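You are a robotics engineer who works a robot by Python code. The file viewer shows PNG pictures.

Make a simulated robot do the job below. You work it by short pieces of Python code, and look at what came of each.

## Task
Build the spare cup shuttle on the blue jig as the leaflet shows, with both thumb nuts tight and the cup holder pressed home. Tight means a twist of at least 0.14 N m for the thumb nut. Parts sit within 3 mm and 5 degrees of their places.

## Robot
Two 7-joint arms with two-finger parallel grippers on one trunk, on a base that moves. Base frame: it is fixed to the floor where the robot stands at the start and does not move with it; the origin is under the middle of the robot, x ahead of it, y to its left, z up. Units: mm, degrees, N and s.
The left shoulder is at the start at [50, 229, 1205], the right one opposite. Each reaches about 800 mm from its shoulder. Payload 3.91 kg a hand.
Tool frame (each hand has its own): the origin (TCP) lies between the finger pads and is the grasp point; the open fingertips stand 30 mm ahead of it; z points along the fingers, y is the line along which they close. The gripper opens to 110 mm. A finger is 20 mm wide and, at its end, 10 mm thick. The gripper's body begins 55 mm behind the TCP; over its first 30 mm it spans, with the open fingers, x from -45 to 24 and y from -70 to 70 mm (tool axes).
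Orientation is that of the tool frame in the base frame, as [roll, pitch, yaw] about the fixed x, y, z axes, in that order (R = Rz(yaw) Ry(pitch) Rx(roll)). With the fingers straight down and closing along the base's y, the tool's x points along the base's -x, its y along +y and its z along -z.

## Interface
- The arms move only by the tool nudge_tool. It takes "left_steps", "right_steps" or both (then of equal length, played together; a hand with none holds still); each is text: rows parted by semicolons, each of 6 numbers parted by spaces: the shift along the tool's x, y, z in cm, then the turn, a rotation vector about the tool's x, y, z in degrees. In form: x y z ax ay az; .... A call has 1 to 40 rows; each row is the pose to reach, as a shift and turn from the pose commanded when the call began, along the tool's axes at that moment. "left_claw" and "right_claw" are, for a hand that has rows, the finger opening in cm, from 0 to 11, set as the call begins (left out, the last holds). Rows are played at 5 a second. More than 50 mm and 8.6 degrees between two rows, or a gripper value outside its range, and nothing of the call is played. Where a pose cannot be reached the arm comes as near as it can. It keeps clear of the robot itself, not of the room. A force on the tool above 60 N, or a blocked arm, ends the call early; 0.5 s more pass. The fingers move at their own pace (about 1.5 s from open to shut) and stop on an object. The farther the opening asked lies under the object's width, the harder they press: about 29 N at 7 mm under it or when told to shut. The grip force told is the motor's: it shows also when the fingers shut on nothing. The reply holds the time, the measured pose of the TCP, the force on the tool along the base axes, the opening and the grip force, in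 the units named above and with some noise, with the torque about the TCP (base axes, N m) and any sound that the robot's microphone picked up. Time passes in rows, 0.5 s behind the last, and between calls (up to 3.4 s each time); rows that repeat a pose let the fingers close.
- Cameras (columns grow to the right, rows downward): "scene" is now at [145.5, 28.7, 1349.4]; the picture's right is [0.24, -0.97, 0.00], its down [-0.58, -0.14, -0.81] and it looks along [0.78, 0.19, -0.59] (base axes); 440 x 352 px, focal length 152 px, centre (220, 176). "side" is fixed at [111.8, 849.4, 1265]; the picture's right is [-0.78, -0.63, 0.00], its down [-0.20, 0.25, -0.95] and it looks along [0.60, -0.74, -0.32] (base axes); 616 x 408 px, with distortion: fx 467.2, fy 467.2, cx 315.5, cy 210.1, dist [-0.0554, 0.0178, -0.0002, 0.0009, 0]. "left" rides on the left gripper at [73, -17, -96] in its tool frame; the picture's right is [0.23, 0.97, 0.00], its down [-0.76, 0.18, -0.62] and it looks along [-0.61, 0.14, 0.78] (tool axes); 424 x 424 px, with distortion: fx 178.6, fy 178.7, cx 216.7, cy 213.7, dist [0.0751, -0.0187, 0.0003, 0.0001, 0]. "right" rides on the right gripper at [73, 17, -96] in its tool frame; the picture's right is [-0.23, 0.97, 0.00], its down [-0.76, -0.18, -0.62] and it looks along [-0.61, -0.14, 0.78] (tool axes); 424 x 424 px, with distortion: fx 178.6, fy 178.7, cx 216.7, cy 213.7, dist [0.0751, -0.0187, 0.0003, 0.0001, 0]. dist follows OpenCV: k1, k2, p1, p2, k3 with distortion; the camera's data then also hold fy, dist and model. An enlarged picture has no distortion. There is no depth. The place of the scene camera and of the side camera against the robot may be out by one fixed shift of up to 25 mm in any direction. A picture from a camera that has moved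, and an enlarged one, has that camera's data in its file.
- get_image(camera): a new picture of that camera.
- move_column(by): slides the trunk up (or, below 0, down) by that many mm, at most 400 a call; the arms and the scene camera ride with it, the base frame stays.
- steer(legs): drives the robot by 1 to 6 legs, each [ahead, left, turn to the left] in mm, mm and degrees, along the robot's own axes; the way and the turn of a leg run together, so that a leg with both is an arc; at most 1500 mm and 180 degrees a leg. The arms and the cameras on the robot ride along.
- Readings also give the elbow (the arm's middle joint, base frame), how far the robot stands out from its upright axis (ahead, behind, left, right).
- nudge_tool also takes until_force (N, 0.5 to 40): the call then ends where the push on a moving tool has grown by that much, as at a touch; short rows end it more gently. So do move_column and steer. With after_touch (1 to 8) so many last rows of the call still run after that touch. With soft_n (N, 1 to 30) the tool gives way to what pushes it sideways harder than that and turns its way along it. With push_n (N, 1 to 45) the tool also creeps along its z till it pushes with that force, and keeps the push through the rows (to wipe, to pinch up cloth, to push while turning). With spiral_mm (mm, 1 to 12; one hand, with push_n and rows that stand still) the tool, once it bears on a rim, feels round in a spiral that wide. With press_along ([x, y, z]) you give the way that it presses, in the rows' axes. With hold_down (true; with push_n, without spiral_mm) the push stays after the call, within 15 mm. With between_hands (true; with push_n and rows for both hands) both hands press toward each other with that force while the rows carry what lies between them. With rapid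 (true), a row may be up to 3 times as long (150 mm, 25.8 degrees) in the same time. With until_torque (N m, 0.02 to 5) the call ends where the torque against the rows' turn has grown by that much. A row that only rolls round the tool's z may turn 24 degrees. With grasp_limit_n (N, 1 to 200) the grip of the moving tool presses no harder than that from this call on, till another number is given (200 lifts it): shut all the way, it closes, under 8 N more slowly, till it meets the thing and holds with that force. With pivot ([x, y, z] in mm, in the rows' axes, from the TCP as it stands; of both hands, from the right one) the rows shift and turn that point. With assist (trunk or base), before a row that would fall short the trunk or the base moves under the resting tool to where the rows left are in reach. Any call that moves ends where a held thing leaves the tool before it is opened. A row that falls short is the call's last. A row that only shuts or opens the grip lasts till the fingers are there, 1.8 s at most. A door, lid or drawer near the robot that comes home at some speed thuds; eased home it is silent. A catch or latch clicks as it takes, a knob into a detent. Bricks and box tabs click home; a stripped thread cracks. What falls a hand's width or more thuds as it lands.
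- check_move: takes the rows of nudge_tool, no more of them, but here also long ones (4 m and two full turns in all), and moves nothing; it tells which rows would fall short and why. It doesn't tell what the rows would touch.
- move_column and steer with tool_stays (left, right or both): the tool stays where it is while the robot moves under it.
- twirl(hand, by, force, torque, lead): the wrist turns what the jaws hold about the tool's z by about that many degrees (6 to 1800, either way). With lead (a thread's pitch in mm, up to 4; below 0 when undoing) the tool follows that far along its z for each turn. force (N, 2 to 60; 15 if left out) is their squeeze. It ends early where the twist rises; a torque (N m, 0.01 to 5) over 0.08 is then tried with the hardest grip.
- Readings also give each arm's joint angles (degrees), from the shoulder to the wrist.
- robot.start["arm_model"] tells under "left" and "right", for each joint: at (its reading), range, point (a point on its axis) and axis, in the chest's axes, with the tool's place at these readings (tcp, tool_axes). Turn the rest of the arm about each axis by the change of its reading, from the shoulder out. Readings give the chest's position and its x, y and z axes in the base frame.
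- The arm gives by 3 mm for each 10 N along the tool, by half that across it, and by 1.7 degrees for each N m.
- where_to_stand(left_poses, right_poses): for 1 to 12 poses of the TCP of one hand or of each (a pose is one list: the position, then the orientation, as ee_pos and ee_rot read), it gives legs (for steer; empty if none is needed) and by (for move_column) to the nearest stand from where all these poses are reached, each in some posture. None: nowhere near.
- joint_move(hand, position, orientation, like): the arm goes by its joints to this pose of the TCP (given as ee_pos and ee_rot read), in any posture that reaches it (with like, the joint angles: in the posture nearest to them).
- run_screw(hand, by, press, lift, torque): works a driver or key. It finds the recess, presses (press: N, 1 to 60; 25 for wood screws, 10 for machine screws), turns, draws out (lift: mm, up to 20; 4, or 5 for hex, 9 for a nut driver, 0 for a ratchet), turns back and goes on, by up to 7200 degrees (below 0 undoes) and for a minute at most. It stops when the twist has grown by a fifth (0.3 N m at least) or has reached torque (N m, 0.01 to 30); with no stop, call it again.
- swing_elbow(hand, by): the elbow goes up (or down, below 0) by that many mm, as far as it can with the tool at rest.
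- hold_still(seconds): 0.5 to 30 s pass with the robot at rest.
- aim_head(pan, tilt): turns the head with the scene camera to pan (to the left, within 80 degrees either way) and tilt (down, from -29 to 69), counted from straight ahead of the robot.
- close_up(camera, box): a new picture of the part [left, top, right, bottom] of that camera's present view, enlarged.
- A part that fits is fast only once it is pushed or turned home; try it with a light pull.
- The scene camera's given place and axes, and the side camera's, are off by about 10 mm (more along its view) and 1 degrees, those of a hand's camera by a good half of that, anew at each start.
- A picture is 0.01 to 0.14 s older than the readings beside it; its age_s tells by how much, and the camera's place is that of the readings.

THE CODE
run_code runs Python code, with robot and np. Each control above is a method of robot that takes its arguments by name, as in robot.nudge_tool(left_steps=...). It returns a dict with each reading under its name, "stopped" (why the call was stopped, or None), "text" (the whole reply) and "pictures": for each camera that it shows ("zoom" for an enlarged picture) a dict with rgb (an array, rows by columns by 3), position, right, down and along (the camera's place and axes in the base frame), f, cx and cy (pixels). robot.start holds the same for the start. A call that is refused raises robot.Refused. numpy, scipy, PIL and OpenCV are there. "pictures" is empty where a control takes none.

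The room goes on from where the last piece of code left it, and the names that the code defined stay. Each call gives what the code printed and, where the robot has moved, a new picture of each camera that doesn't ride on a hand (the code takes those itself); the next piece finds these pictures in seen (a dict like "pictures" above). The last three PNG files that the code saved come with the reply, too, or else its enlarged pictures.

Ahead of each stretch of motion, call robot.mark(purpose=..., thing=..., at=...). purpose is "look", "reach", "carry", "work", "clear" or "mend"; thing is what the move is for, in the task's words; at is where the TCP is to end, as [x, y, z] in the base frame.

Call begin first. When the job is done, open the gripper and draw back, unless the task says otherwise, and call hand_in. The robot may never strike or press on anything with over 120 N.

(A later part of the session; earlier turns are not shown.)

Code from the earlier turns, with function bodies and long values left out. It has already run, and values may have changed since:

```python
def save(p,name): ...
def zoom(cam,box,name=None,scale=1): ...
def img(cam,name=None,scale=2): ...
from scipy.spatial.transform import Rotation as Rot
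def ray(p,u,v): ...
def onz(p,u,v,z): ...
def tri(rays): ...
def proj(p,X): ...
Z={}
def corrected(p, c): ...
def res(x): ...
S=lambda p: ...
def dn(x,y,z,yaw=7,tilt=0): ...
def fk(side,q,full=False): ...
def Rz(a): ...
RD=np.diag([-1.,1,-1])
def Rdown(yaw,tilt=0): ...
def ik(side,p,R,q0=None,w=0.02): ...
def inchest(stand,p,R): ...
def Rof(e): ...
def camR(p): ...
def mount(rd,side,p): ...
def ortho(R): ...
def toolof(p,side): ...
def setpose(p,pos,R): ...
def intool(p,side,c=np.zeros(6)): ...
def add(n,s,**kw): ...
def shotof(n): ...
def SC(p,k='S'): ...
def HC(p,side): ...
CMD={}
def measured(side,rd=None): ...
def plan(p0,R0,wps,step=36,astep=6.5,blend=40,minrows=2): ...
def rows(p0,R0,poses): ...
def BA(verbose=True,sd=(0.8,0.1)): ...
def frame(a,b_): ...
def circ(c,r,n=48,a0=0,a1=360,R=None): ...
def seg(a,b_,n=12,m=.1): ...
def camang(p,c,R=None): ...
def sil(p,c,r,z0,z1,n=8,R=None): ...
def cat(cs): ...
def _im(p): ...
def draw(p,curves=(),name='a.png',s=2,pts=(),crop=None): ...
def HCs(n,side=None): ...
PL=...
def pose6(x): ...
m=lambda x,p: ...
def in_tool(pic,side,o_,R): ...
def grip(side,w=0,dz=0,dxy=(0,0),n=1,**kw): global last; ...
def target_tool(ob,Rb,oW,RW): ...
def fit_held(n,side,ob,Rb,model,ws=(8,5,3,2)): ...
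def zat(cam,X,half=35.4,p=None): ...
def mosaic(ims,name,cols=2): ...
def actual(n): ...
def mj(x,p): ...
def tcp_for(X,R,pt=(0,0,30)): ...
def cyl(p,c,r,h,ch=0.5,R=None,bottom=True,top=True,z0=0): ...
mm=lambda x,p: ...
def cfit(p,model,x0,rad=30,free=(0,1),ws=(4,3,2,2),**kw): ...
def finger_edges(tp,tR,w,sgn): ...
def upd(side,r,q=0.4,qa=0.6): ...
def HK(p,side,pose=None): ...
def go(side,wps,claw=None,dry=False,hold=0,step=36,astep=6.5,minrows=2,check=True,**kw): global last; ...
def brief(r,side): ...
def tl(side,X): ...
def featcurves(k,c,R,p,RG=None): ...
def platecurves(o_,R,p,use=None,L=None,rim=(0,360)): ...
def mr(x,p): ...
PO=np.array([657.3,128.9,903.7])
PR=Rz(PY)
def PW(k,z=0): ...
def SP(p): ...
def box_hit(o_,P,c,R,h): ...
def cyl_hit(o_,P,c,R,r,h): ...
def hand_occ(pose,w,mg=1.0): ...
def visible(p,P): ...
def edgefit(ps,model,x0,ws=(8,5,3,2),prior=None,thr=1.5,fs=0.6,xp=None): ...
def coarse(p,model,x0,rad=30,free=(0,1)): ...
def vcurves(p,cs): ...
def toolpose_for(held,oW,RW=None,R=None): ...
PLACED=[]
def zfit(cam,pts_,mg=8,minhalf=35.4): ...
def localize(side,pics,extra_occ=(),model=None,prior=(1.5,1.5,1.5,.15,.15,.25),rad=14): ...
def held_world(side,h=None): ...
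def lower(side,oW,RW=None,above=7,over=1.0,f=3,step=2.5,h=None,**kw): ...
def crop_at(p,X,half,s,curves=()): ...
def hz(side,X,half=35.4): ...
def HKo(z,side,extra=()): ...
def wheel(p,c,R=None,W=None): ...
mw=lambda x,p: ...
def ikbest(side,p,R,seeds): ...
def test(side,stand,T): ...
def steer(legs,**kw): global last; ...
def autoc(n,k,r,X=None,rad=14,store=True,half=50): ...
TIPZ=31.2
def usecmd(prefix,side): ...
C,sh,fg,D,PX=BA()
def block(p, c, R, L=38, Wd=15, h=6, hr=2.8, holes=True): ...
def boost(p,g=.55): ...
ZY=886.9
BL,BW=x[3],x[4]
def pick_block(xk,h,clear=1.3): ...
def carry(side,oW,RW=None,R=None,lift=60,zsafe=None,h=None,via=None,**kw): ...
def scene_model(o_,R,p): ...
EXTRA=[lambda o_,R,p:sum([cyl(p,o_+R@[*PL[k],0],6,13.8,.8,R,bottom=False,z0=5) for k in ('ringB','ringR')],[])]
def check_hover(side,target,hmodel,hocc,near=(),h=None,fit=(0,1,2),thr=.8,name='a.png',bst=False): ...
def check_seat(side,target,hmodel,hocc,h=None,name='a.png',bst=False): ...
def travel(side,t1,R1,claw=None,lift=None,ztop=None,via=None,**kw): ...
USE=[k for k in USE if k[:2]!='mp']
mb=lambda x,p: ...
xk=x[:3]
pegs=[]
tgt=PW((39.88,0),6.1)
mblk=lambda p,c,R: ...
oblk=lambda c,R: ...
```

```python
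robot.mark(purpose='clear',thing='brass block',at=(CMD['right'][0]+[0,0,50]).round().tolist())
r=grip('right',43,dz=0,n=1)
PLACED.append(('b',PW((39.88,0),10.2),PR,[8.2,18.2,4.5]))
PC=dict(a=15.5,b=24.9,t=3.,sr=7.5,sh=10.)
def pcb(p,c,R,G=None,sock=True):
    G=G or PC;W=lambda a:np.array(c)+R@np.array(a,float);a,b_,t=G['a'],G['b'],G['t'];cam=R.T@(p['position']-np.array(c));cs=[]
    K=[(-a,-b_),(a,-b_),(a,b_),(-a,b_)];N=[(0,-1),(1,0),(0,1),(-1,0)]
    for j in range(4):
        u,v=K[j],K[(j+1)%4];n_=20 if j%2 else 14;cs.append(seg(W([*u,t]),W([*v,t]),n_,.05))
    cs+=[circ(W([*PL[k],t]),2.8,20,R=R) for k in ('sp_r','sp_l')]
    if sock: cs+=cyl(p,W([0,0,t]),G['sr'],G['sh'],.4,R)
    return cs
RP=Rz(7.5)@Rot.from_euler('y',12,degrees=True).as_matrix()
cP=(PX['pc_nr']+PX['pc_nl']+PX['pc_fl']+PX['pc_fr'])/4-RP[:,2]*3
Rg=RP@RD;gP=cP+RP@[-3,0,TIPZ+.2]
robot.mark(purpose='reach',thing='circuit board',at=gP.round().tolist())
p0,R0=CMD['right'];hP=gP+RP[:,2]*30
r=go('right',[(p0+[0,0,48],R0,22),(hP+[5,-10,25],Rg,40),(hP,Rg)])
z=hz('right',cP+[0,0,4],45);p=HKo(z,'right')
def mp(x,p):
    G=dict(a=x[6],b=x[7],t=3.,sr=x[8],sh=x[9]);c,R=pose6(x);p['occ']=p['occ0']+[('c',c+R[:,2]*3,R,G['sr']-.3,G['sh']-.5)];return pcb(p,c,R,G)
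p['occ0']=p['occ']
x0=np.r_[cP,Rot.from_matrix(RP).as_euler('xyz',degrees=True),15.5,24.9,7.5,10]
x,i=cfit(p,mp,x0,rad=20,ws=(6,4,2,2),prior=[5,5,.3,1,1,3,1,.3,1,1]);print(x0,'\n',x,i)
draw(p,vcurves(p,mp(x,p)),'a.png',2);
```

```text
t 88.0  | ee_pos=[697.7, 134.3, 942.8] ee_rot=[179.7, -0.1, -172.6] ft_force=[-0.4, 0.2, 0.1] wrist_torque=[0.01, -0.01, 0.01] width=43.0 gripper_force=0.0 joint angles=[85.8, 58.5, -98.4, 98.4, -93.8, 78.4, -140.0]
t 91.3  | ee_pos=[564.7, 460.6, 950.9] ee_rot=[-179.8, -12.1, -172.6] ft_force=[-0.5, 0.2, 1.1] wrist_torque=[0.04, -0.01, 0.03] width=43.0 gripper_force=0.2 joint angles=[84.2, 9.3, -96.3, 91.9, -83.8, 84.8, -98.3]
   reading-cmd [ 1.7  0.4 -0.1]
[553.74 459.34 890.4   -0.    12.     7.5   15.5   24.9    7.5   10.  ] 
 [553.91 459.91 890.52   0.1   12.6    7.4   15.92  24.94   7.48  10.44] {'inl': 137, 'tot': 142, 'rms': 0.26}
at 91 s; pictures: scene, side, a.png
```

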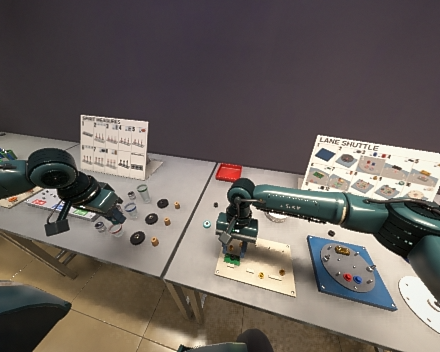

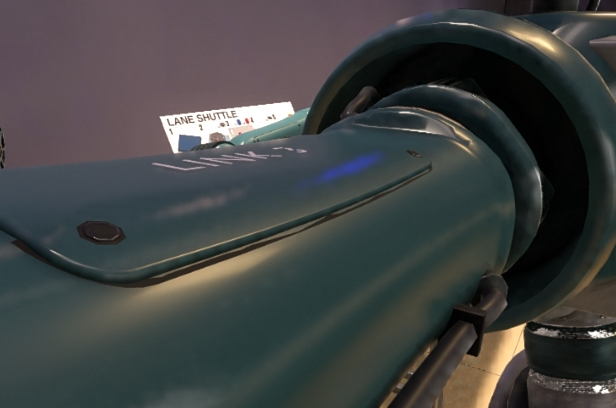

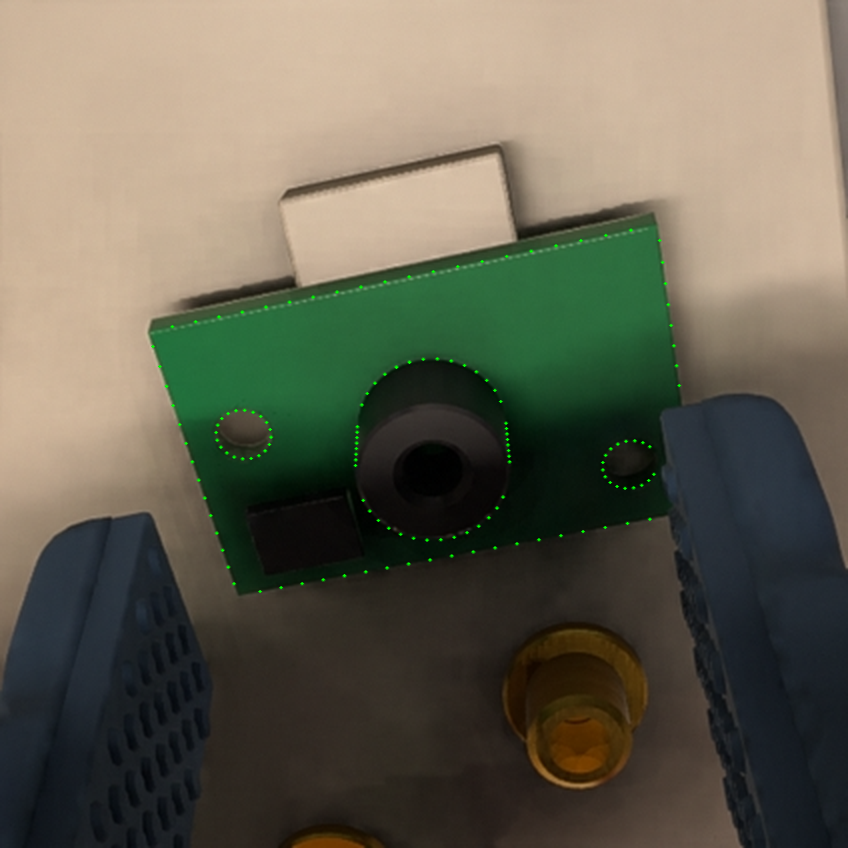

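```python
PC.update(a=15.9,b=24.9,sr=7.47,sh=10.2);xP=x[:6].copy();xP[4]=12.3;cP,RP=pose6(xP)
def mp(x,p):
    c,R=pose6(x);p['occ']=p['occ0']+[('c',c+R[:,2]*3,R,7.2,9.5)];return pcb(p,c,R)
def fitpcb(x0,prior,rad=15):
    z=hz('right',x0[:3]+[0,0,4],50);p=HKo(z,'right');p['occ0']=p['occ'];x,i=cfit(p,mp,x0,rad=rad,ws=(5,3,2,2),prior=prior);return x,i,p
Rg=RP@RD;gP=cP+RP@[-3,0,TIPZ+.1]
r=go('right',[(gP+RP[:,2]*14,Rg,7),(gP,Rg)],claw=60,step=9)
x,i,p=fitpcb(xP,[3,3,3,.5,.5,2]);e=tl('right',x[:3]);print(x,i,e)
draw(p,vcurves(p,mp(x,p)),'a.png',2);
```

```text
t 92.8  | ee_pos=[556.6, 460.1, 921.7] ee_rot=[-179.7, -12.1, -172.6] ft_force=[-1.1, -0.5, 0.5] wrist_torque=[-0.02, 0.0, -0.04] width=60.0 gripper_force=0.1 joint angles=[81.4, 9.0, -98.5, 91.9, -86.7, 82.2, -97.9]
   reading-cmd [-0.1 -0.4 -0.1]
[553.9  460.14 890.82   0.2   13.     7.29] {'inl': 142, 'tot': 152, 'rms': 0.31} [-2.99  0.42 30.94]
at 93 s; pictures: scene, side, a.png
```

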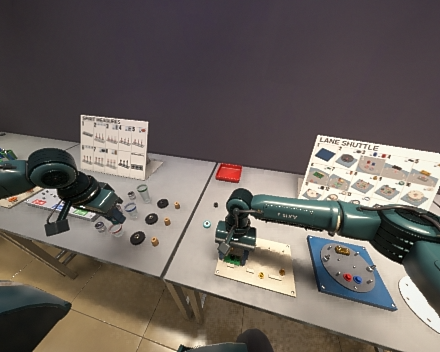

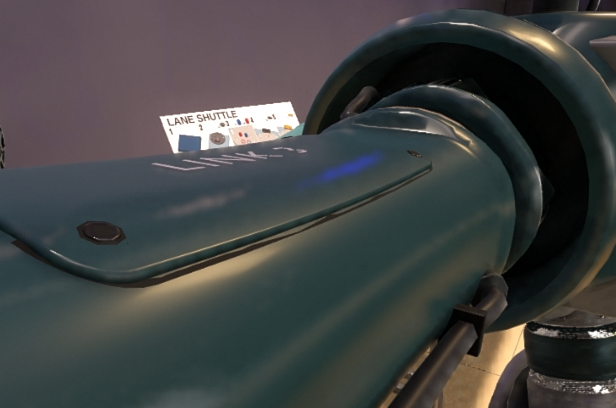

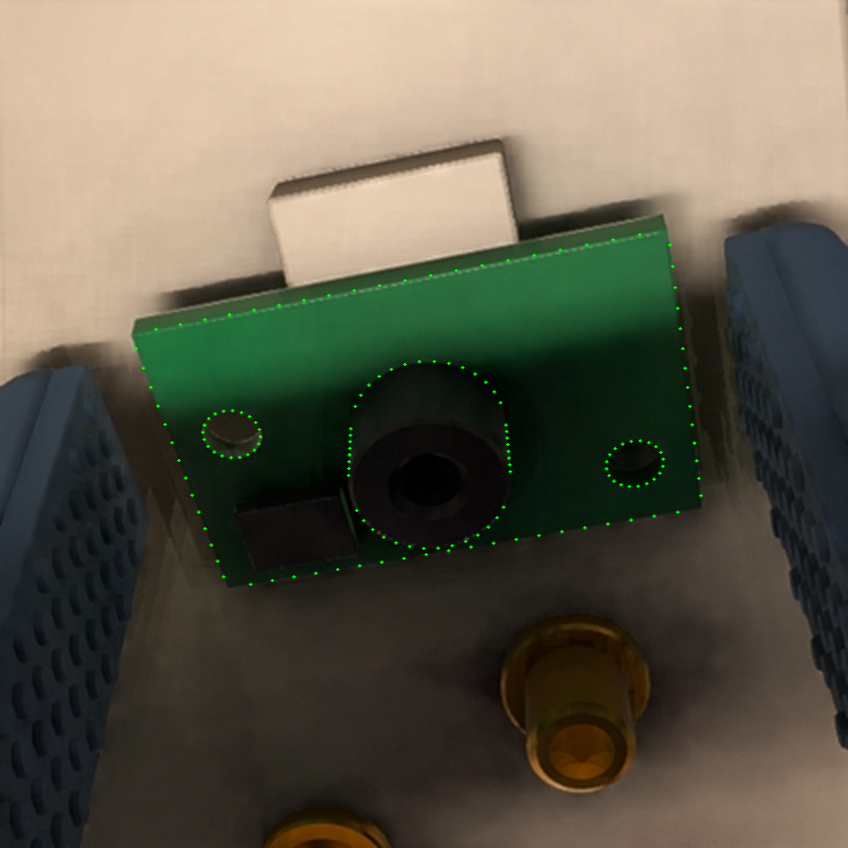

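```python
r=grip('right',0,dz=-.3,dxy=(CMD['right'][1]@[0,e[1],0])[:2],n=2)
x,i,p=fitpcb(x,[3,3,.5,.7,.7,2],rad=10);c,R=pose6(x);e=tl('right',c);print(x,i,e)
held=dict(o=e,R=CMD['right'][1].T@R);print(Rot.from_matrix(RD.T@held['R']).as_euler('xyz',degrees=True))
draw(p,vcurves(p,mp(x,p)),'a.png',2);
```

```text
t 93.8  | ee_pos=[556.5, 460.5, 921.7] ee_rot=[179.7, -12.3, -172.7] ft_force=[-0.2, -0.2, 0.0] wrist_torque=[-0.04, -0.01, -0.01] width=49.1 gripper_force=28.7 joint angles=[81.3, 9.2, -98.4, 92.0, -86.6, 81.9, -98.0]
[554.15 460.1  891.14   0.22  12.67   7.21] {'inl': 123, 'tot': 129, 'rms': 0.32} [-3.1  -0.07 30.28]
[ 0.27  0.42 -0.17]
at 94 s; pictures: scene, side, a.png
```

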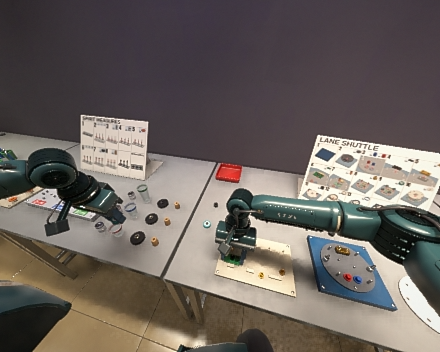

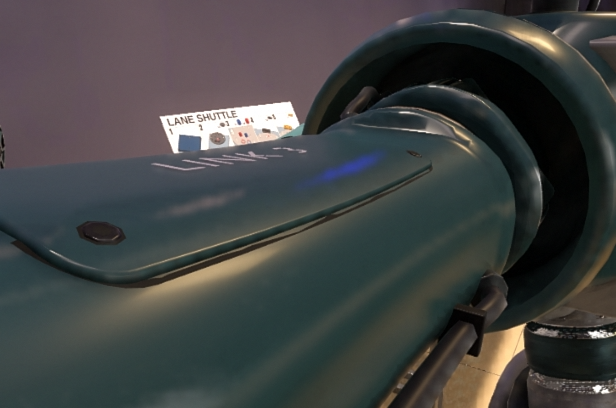

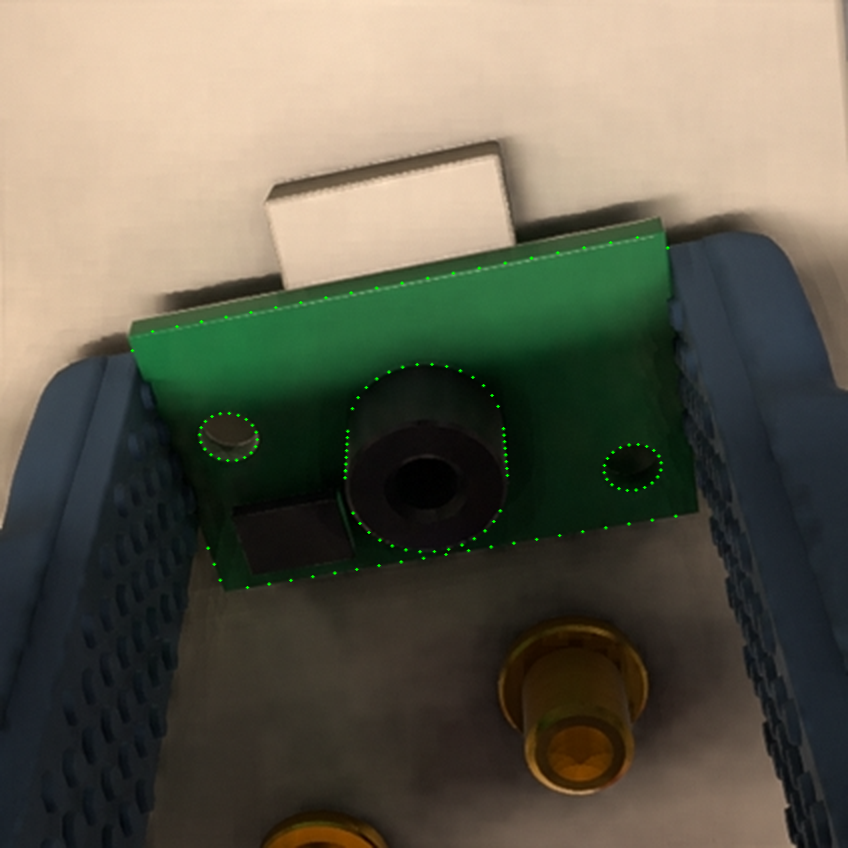

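```python
BIAS={'right':np.array([1.2,0.2,1.0]),'left':np.zeros(3)}
tgt=PW((0,0))
robot.mark(purpose='carry',thing='circuit board',at=(tgt+[-3,0,31]).round().tolist())
r=carry('right',PW((0,0),12)+BIAS['right'],PR,hold=2)
def mpcb(p,c,R):
    if 'occ0' not in p: p['occ0']=p.get('occ',[])
    p['occ']=p['occ0']+[('c',c+R[:,2]*3,R,7.2,9.5)];return pcb(p,c,R)
opcb=lambda c,R:[('b',c+R[:,2]*1.5,R,[16.4,25.4,2]),('c',c,R,8,13.7)]
pa,pb=check_hover('right',tgt,mpcb,opcb)
```

```text
t 97.1  | ee_pos=[655.4, 129.3, 947.3] ee_rot=[180.0, 0.0, -172.6] ft_force=[0.5, -0.5, 0.2] wrist_torque=[-0.01, 0.01, 0.02] width=49.1 gripper_force=29.1 joint angles=[87.1, 64.7, -99.8, 109.1, -95.3, 78.7, -135.3]
   reading-cmd [0.6 0.3 0. ]
localize: shift [-0.64 -0.07 -0.54] rot [0.08 0.02 0.11] {'inl': 220, 'tot': 233, 'rms': 0.31}
held refit [ 0.07 -0.03  0.19] {'inl': 111, 'tot': 129, 'rms': 0.39}
held rel target [ 0.86  0.26 12.45] rot [0.21 0.29 0.42]
at 97 s; pictures: scene, side, a.png
```

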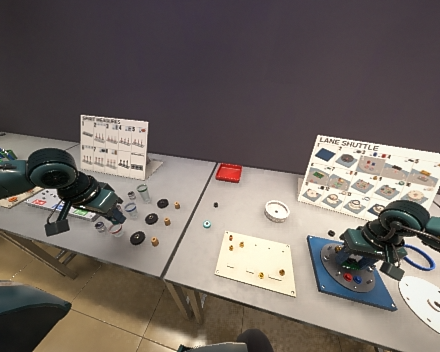

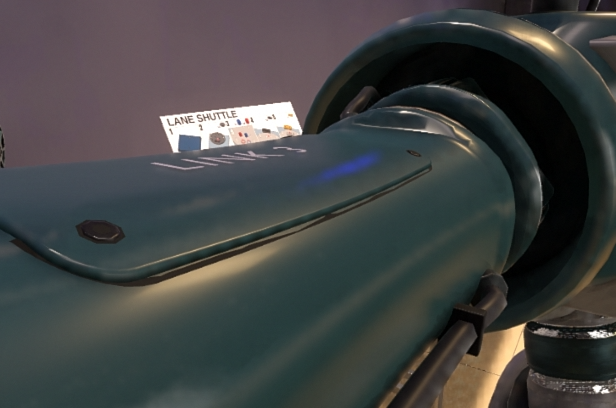

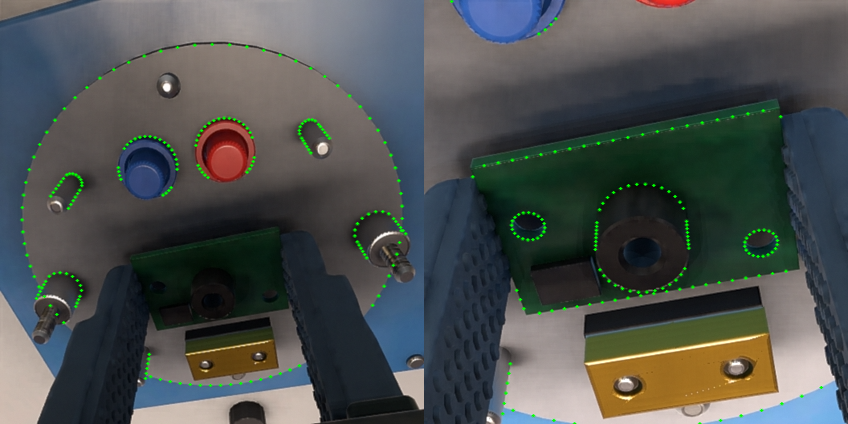

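```python
r=lower('right',tgt,PR,above=10,over=.2,f=8,step=2)
oh,Rh=check_seat('right',tgt,mpcb,opcb,bst=True)
```

```text
t 99.1  | ee_pos=[654.3, 129.6, 936.7] ee_rot=[-179.7, 0.6, -173.2] ft_force=[-0.2, -0.5, 5.0] wrist_torque=[0.1, 0.07, 0.0] width=49.1 gripper_force=29.2 joint angles=[85.8, 64.6, -100.3, 109.2, -97.0, 77.0, -134.2]
   reading-cmd [0.7 0.7 2.4]
localize: shift [-0.24  0.1   1.24] rot [ 0.12 -0.23 -0.03] {'inl': 216, 'tot': 230, 'rms': 0.32}
held rel target [0.07 0.28 1.52] rot [ 0.09 -0.3  -0.07]
at 99 s; pictures: scene, side, a.png
```

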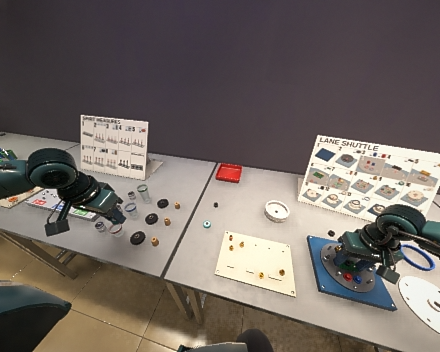

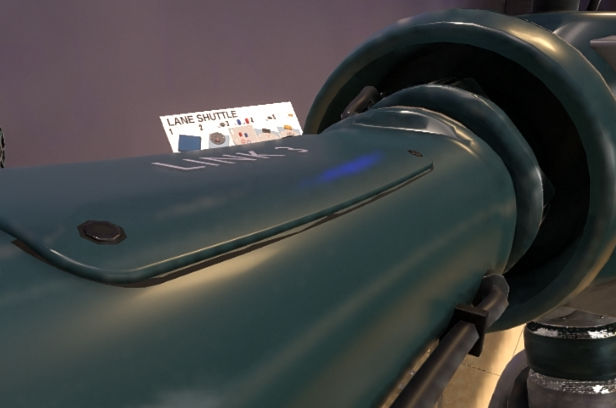

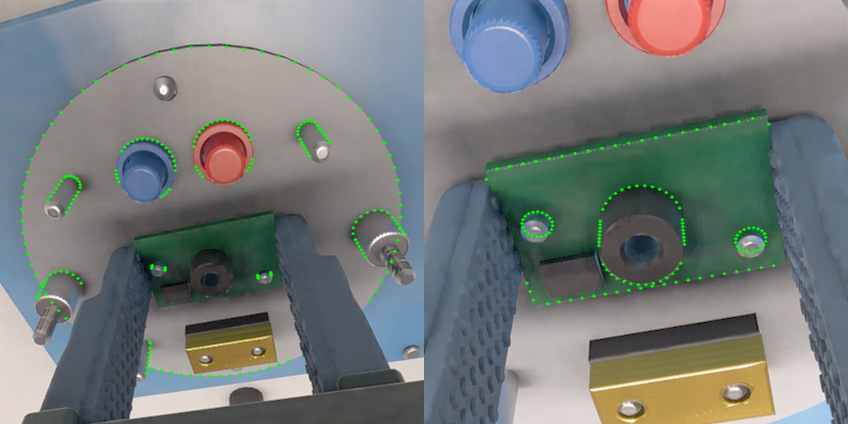

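```python
robot.mark(purpose='clear',thing='circuit board',at=(CMD['right'][0]+[0,0,50]).round().tolist())
pz=CMD['right'][0].copy();r=grip('right',57,dz=1.8,n=1);CMD['right']=(pz+[0,0,.4],CMD['right'][1])
PLACED+=[('b',PW((0,0),1.5),PR,[16.3,25.3,1.8]),('c',PW((0,0)),PR,7.9,13.6)];USE=[k for k in USE if k[:2]!='sp']
TIPZ=31.6
Xo=PX['orange'].copy();Ro=Rdown(-25);ho=np.r_[Xo[:2],Xo[2]+TIPZ+14]
p0,R0=CMD['right']
r=go('right',[(p0+[0,0,40],R0,10),(p0+[-3,16,54],R0)],step=30)
robot.mark(purpose='reach',thing='orange plug',at=[*Xo[:2].round().tolist(),927])
r=go('right',[(ho+[3,-20,28],Ro,40),(ho,Ro)],claw=24)
p=HKo(hz('right',Xo-[0,0,10]),'right')
mo=lambda x,p:cyl(p,[x[0],x[1],ZY],x[2],x[3],.8)+[circ([x[0],x[1],ZY+x[3]],x[4],24)]
x,i=cfit(p,mo,[*Xo[:2],5.8,21.3,4.3],rad=20,ws=(5,3,2,2));print(x,i);xo=x
zc=zat('scene',PW((0,0),5),30)
mosaic([draw(p,mo(x,p),None,2),draw(zc,[],None,2)],'a.png')
```

```text
t 99.8  | ee_pos=[654.3, 129.5, 936.7] ee_rot=[-179.9, 0.7, -173.1] ft_force=[-0.2, -0.8, 2.4] wrist_torque=[0.01, 0.0, -0.01] width=56.8 gripper_force=0.1 joint angles=[85.7, 64.7, -100.2, 109.2, -97.0, 77.0, -134.3]
t 101.1  | ee_pos=[651.9, 144.7, 990.7] ee_rot=[-179.8, 0.7, -173.1] ft_force=[-0.3, -0.5, 0.0] wrist_torque=[-0.03, 0.01, -0.02] width=56.8 gripper_force=0.2 joint angles=[90.6, 64.2, -96.2, 112.3, -92.4, 84.4, -131.6]
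   reading-cmd [0.3 0.1 1. ]
t 104.0  | ee_pos=[619.8, 484.8, 950.5] ee_rot=[-179.7, 0.0, 155.0] ft_force=[0.5, -0.8, -0.6] wrist_torque=[0.02, -0.02, 0.0] width=23.8 gripper_force=0.0 joint angles=[85.3, 5.5, -96.5, 85.0, -94.0, 83.0, -68.0]
   reading-cmd [ 1.5  0.5 -2. ]
[618.91 483.92   6.07  21.65   4.44] {'inl': 60, 'tot': 68, 'rms': 0.28}
at 104 s; pictures: scene, side, a.png
```

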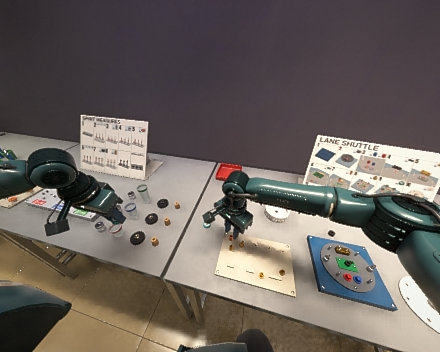

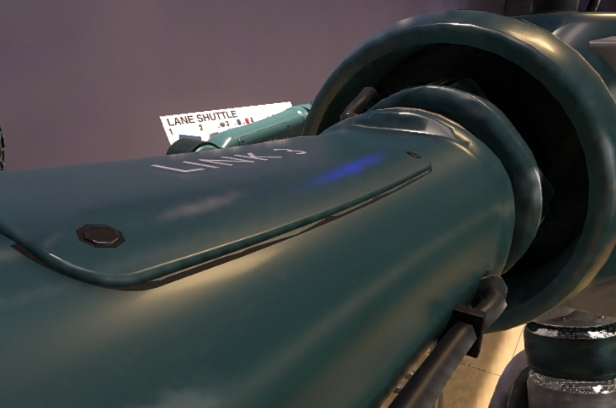

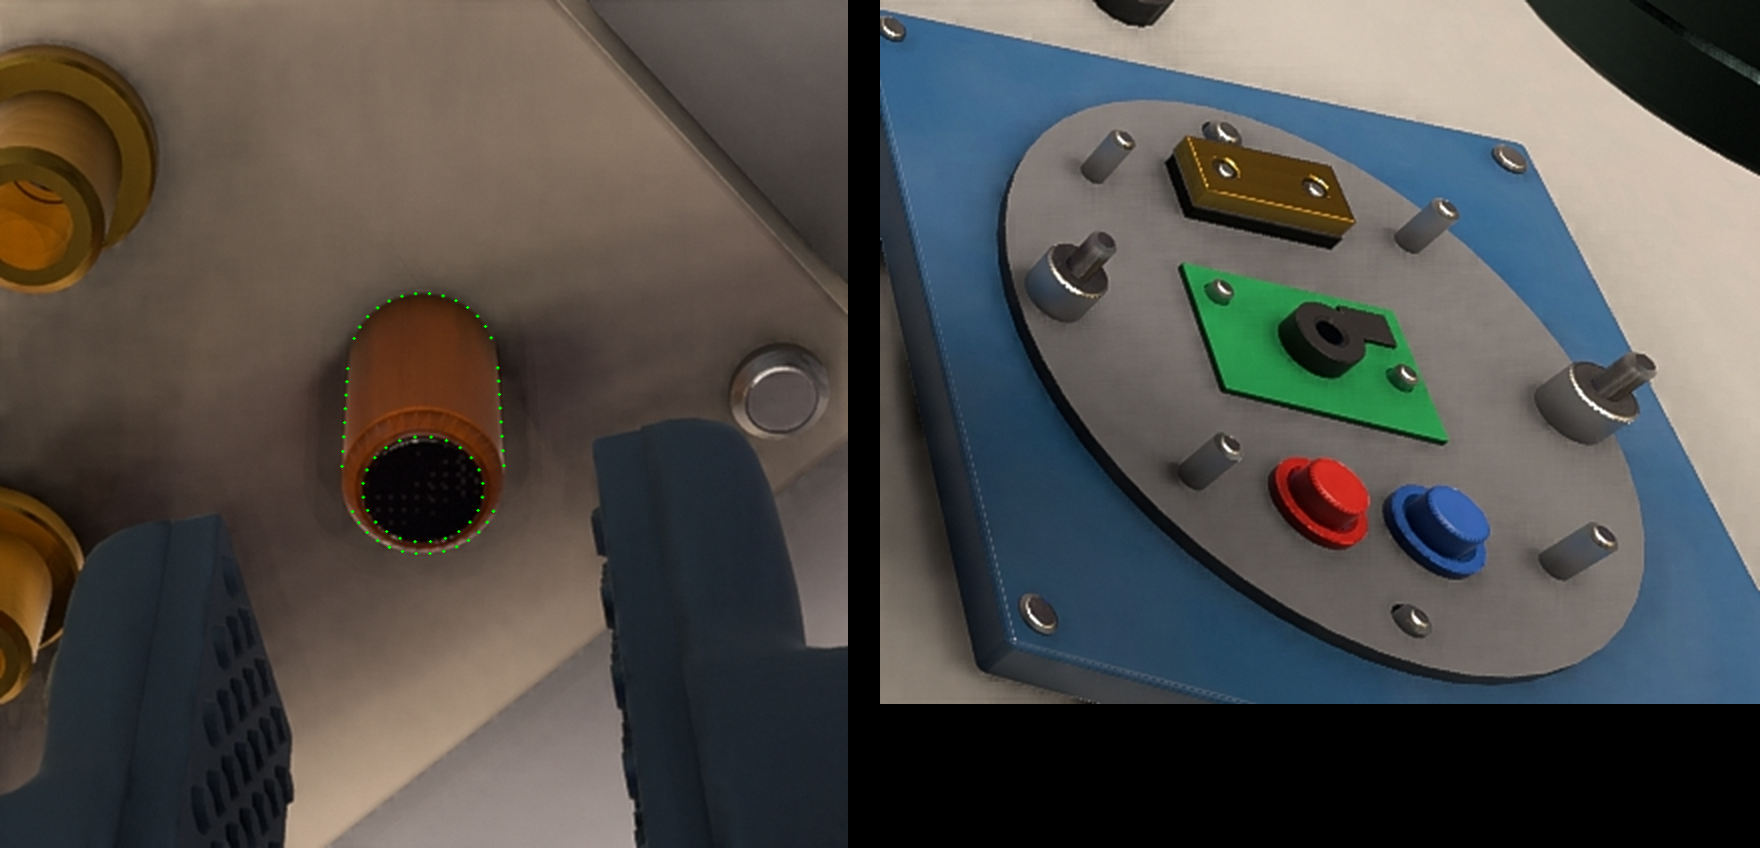

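```python
def pick_round(side,xy,z0,model,R,tip,claw,half=35.4,minin=20,zc=8,name='a.png',pt=None,thr=1.5,closekw={}):
    md=lambda x,p:model(p,np.array([x[0],x[1],z0]),np.eye(3))
    g=np.r_[xy,z0+tip+TIPZ]
    go(side,[(g+[0,0,min(14,(CMD[side][0][2]-g[2])*.5)],R,7),(g,R)],step=15,claw=claw)
    p=HKo(hz(side,[*xy,z0+zc],half),side);x,i=cfit(p,md,xy,rad=20,thr=thr);e=tl(side,[*x,z0]);print(x,i,e)
    ims=[draw(p,md(x,p),None,1)];mosaic(ims,name)
    assert i['inl']>minin and abs(e[1])<2.5 and abs(e[0])<3
    grip(side,0,dxy=(CMD[side][1]@[0,e[1]*(abs(e[1])>.3),0])[:2],n=2,**closekw)
    p=HKo(hz(side,[*xy,z0+zc],half),side);x,i=cfit(p,md,x,rad=10,thr=thr);e=tl(side,[*x,z0]);print(x,i,e)
    ims.append(draw(p,md(x,p),None,1));mosaic(ims,name)
    return dict(o=e,R=CMD[side][1].T.copy())
morg=lambda p,c,R:cyl(p,c,6.0,21.65,.8,R)+[circ(c+R[:,2]*21.65,4.44,24,R=R)]
held=pick_round('right',xo[:2],ZY,morg,Ro,7,None,zc=11)
```

```text
t 105.0  | ee_pos=[617.4, 485.7, 924.7] ee_rot=[-179.7, -0.1, 155.2] ft_force=[-0.3, 1.0, -0.3] wrist_torque=[0.01, -0.01, 0.02] width=23.8 gripper_force=0.1 joint angles=[82.8, 5.2, -98.3, 84.1, -96.2, 80.6, -68.1]
   reading-cmd [-0.1  0.8 -0.9]
[619.1  484.46] {'inl': 62, 'tot': 68, 'rms': 0.39} [-0.14  0.32 38.23]
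t 106.0  | ee_pos=[617.8, 486.0, 924.7] ee_rot=[-179.7, -0.1, 155.2] ft_force=[-0.1, 0.4, 0.2] wrist_torque=[0.01, -0.02, 0.0] width=10.4 gripper_force=29.0 joint angles=[82.8, 5.2, -98.3, 84.0, -96.2, 80.6, -68.2]
[619.23 484.18] {'inl': 29, 'tot': 31, 'rms': 0.42} [-0.38 -0.2  38.23]
at 106 s; pictures: scene, side, a.png
```

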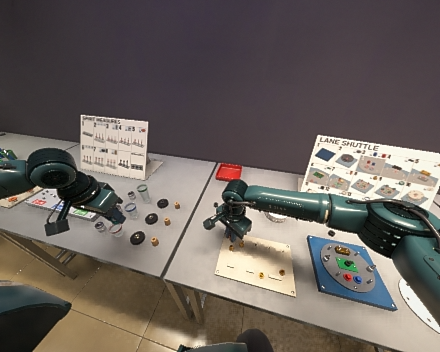

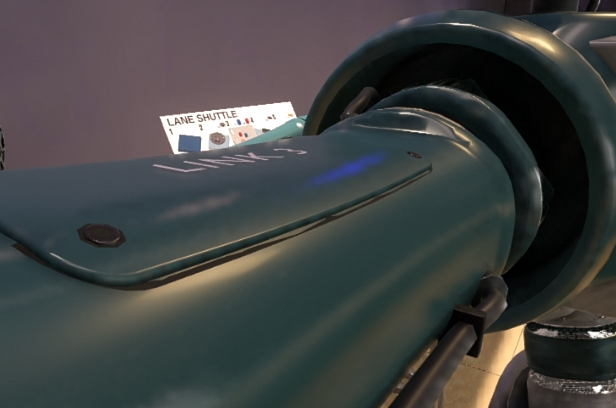

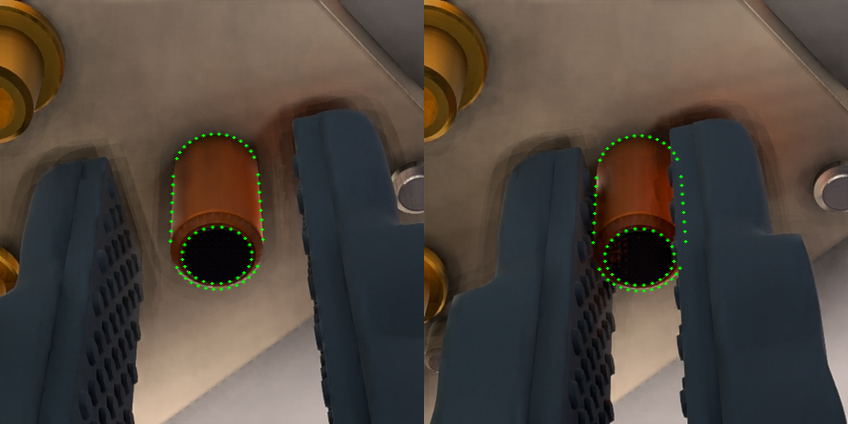

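```python
BIAS['right']=np.array([0.8,0.1,0.8])
tgt=PW((0,0),13.2)
robot.mark(purpose='carry',thing='orange plug',at=(tgt+[0,0,38]).round().tolist())
r=carry('right',tgt+[0,0,13]+BIAS['right'],R=CMD['right'][1],hold=2,zsafe=PO[2]+60)
oorg=lambda c,R:[('c',c,R,6.5,22),('c',c-R[:,2]*8,R,3,8)]
_pl=PLACED[:];PLACED[:]=PLACED[:-2]+[('b',PW((0,0),1.2),PR,[15.5,24.5,1.2]),('c',PW((0,0)),PR,7.1,12.6)]
EXTRA.append(lambda o_,R,p:pcb(p,o_,R)[:4])
pa,pb=check_hover('right',tgt,morg,oorg,fit=(0,1),near=[PW((0,0),3)],bst=True)
ph=HKo(pb,'right',oorg(*held_world('right')));ph['occ0']=ph['occ']
x,i=edgefit(ph,lambda x,p:mpcb(p,PW((x[0],x[1])),PR@Rz(x[2])),[0,0,0],ws=(5,3,2,2),thr=.8);print('pcb on plate',x,i);xpcb=x
oh,Rh=held_world('right');zc=zat('scene',oh,30)
mosaic([draw(boost(ph),vcurves(ph,mpcb(ph,PW((x[0],x[1])),PR@Rz(x[2]))),None,2),draw(zc,[],None,4,crop=(480,304,1280,1104))],'b.png')
```

```text
t 109.6  | ee_pos=[657.0, 129.5, 969.1] ee_rot=[-179.7, -0.1, 155.2] ft_force=[0.1, -0.3, 0.8] wrist_torque=[0.0, -0.01, -0.01] width=10.3 gripper_force=28.6 joint angles=[88.4, 65.1, -97.2, 109.6, -93.6, 82.3, -103.3]
   reading-cmd [-0.8  0.2  0.6]
localize: shift [-1.49 -0.02 -1.11] rot [-0.07 -0.16  0.04] {'inl': 345, 'tot': 382, 'rms': 0.36}
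held refit [-0.05 -0.03 -0.  ] {'inl': 25, 'tot': 29, 'rms': 0.37}
held rel target [-1.16  0.22 13.03] rot [-0.17 -0.09 -6.87]
pcb on plate [ 0.07 -0.09 -0.3 ] {'inl': 73, 'tot': 90, 'rms': 0.37}
at 110 s; pictures: scene, side, a.png, b.png
```

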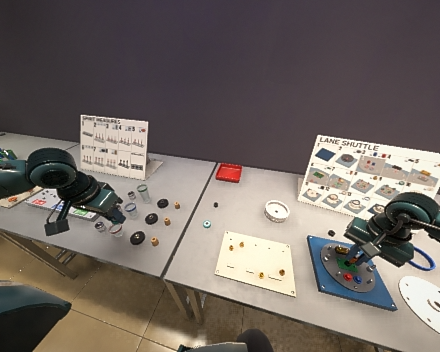

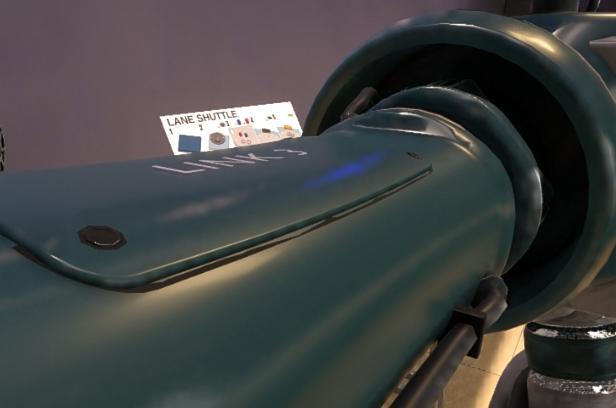

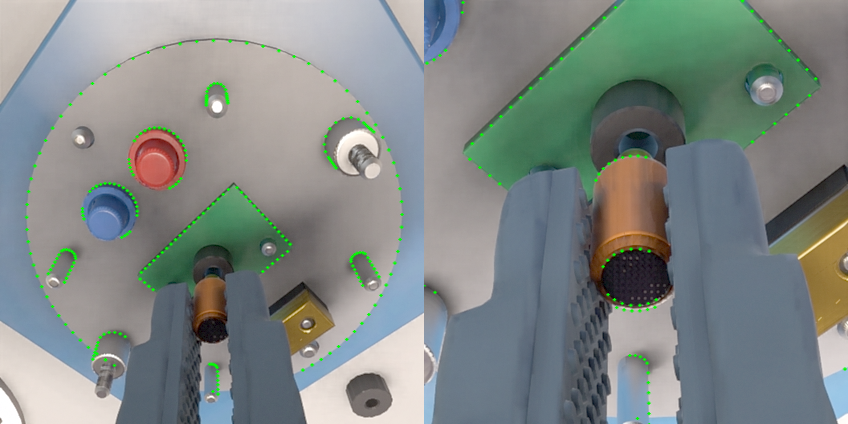

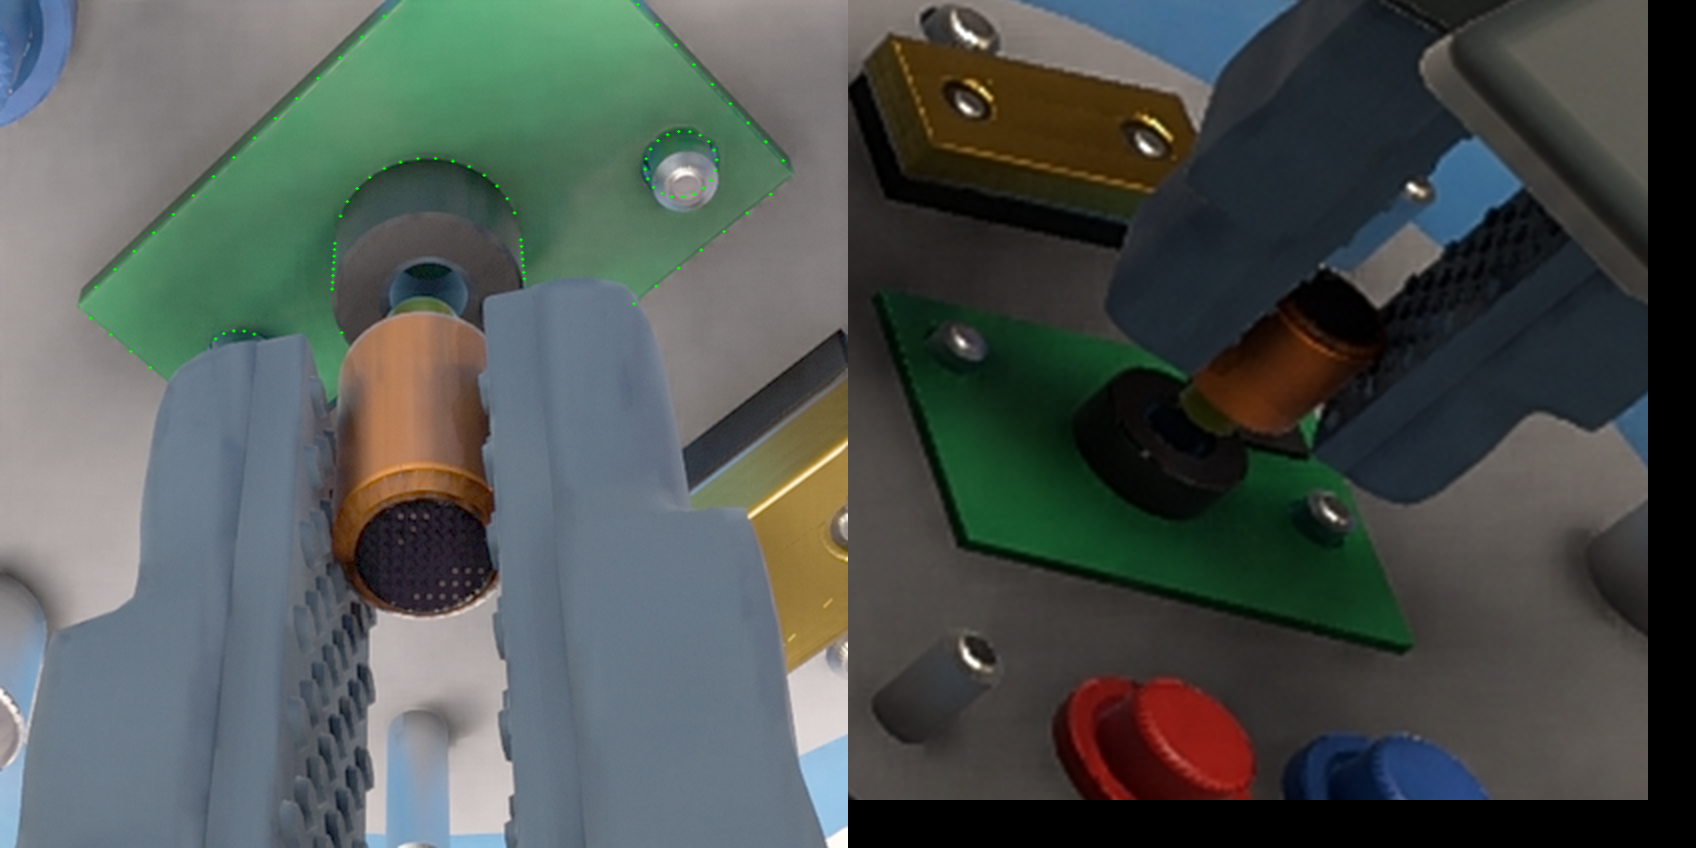

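```python
tgt=PW(xpcb[:2],13.2)
r=lower('right',tgt,None,above=10.5,over=1.0,f=8,step=2)
oh,Rh=check_seat('right',tgt,morg,oorg,bst=True)
```

```text
t 111.8  | ee_pos=[658.5, 129.4, 958.3] ee_rot=[-179.7, 0.0, 155.2] ft_force=[-1.8, -1.1, 7.9] wrist_torque=[-0.05, 0.06, 0.0] width=10.3 gripper_force=28.7 joint angles=[87.1, 64.6, -97.6, 108.8, -94.6, 81.0, -103.4]
   reading-cmd [1.8 0.2 4.2]
localize: shift [ 0.01 -0.24  2.86] rot [-0.02 -0.12 -0.03] {'inl': 255, 'tot': 291, 'rms': 0.34}
held rel target [ 0.38 -0.27  2.65] rot [-0.2  -0.18 -6.93]
at 112 s; pictures: scene, side, a.png
```

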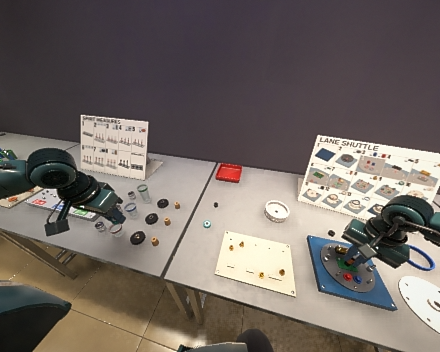

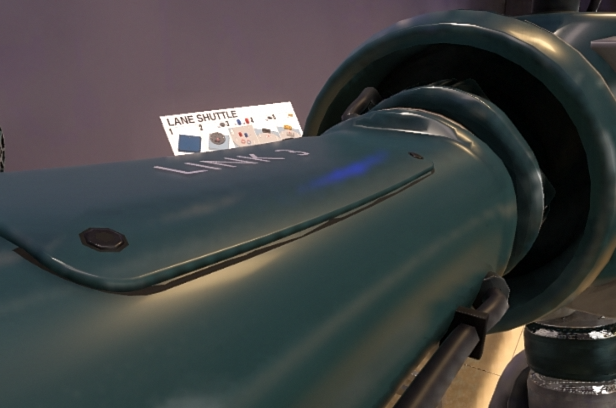

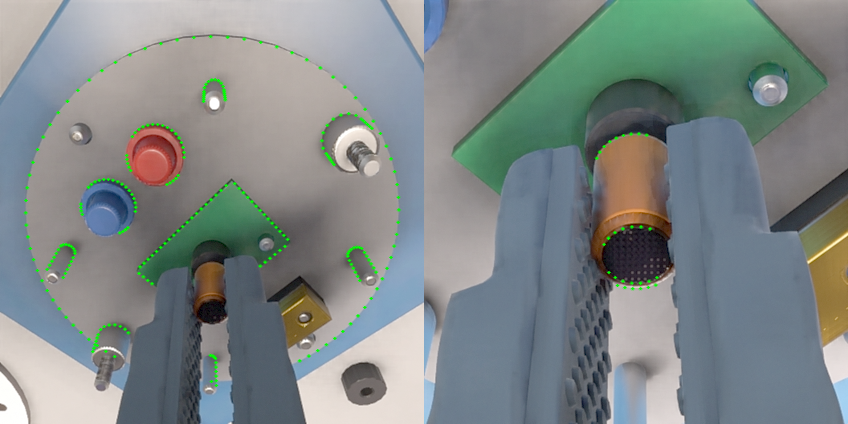

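```python
robot.mark(purpose='work',thing='orange plug',at=(CMD['right'][0]-[0,0,3]).round().tolist())
p0,R0=CMD['right']
r=go('right',[(p0+[-.3,0,-4],R0)],step=1.2,hold=2)
CMD['right']=(p0+[0,0,-1.3],R0)
oh,Rh=check_seat('right',tgt,morg,oorg,bst=True)
```

```text
t 113.5  | ee_pos=[658.1, 128.0, 954.6] ee_rot=[-179.7, 0.0, 155.2] ft_force=[-1.5, -1.7, 8.5] wrist_torque=[-0.06, 0.07, 0.01] width=10.3 gripper_force=29.4 joint angles=[86.6, 64.5, -97.8, 108.6, -95.0, 80.4, -103.4]
    heard: snap
   reading-cmd [ 1.7 -0.5  1.1]
localize: shift [ 0.05  0.07 -2.78] rot [-0.03  0.01 -0.01] {'inl': 298, 'tot': 354, 'rms': 0.35}
held rel target [ 0.43 -0.22 -1.43] rot [-0.23 -0.16 -6.93]
at 114 s; pictures: scene, side, a.png
```

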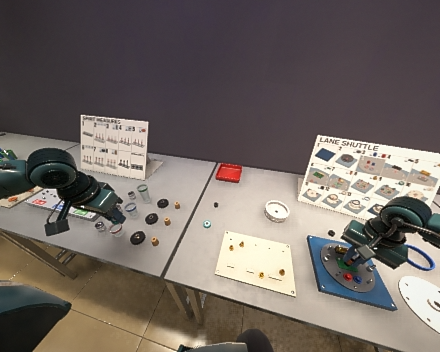

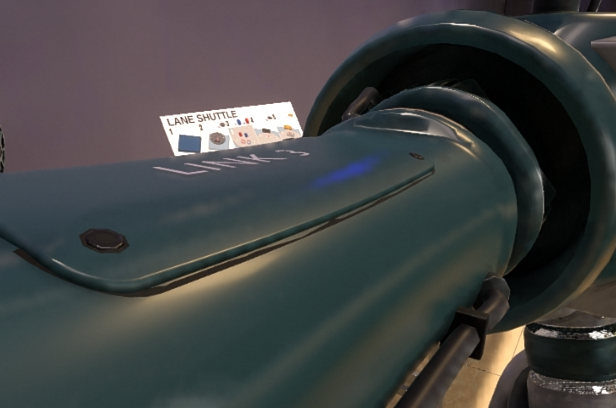

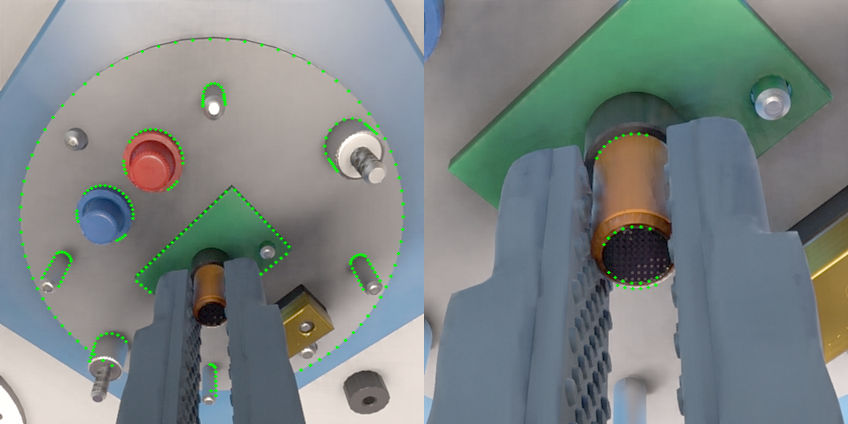

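```python
p0,R0=CMD['right']
r=go('right',[(p0+[0,0,-2],R0)],step=1.2,hold=2)
CMD['right']=(p0+[0,0,-.3],R0)
oh,Rh=check_seat('right',tgt,morg,oorg,bst=True)
zc=zat('scene',oh,30);draw(boost(zc),[],'b.png',4,crop=(480,304,1280,1104));
```

```text
t 114.6  | ee_pos=[658.1, 128.1, 954.6] ee_rot=[-179.7, 0.0, 155.2] ft_force=[-2.9, -1.3, 12.7] wrist_torque=[-0.07, 0.12, -0.03] width=10.3 gripper_force=29.0 joint angles=[86.6, 64.5, -97.7, 108.5, -95.0, 80.4, -103.4]
   reading-cmd [ 1.3 -0.5  3.2]
localize: shift [-0.05  0.04  0.21] rot [-0.03 -0.09  0.01] {'inl': 262, 'tot': 313, 'rms': 0.35}
held rel target [ 0.44 -0.2  -1.52] rot [-0.25 -0.25 -6.93]
at 115 s; pictures: scene, side, a.png, b.png
```

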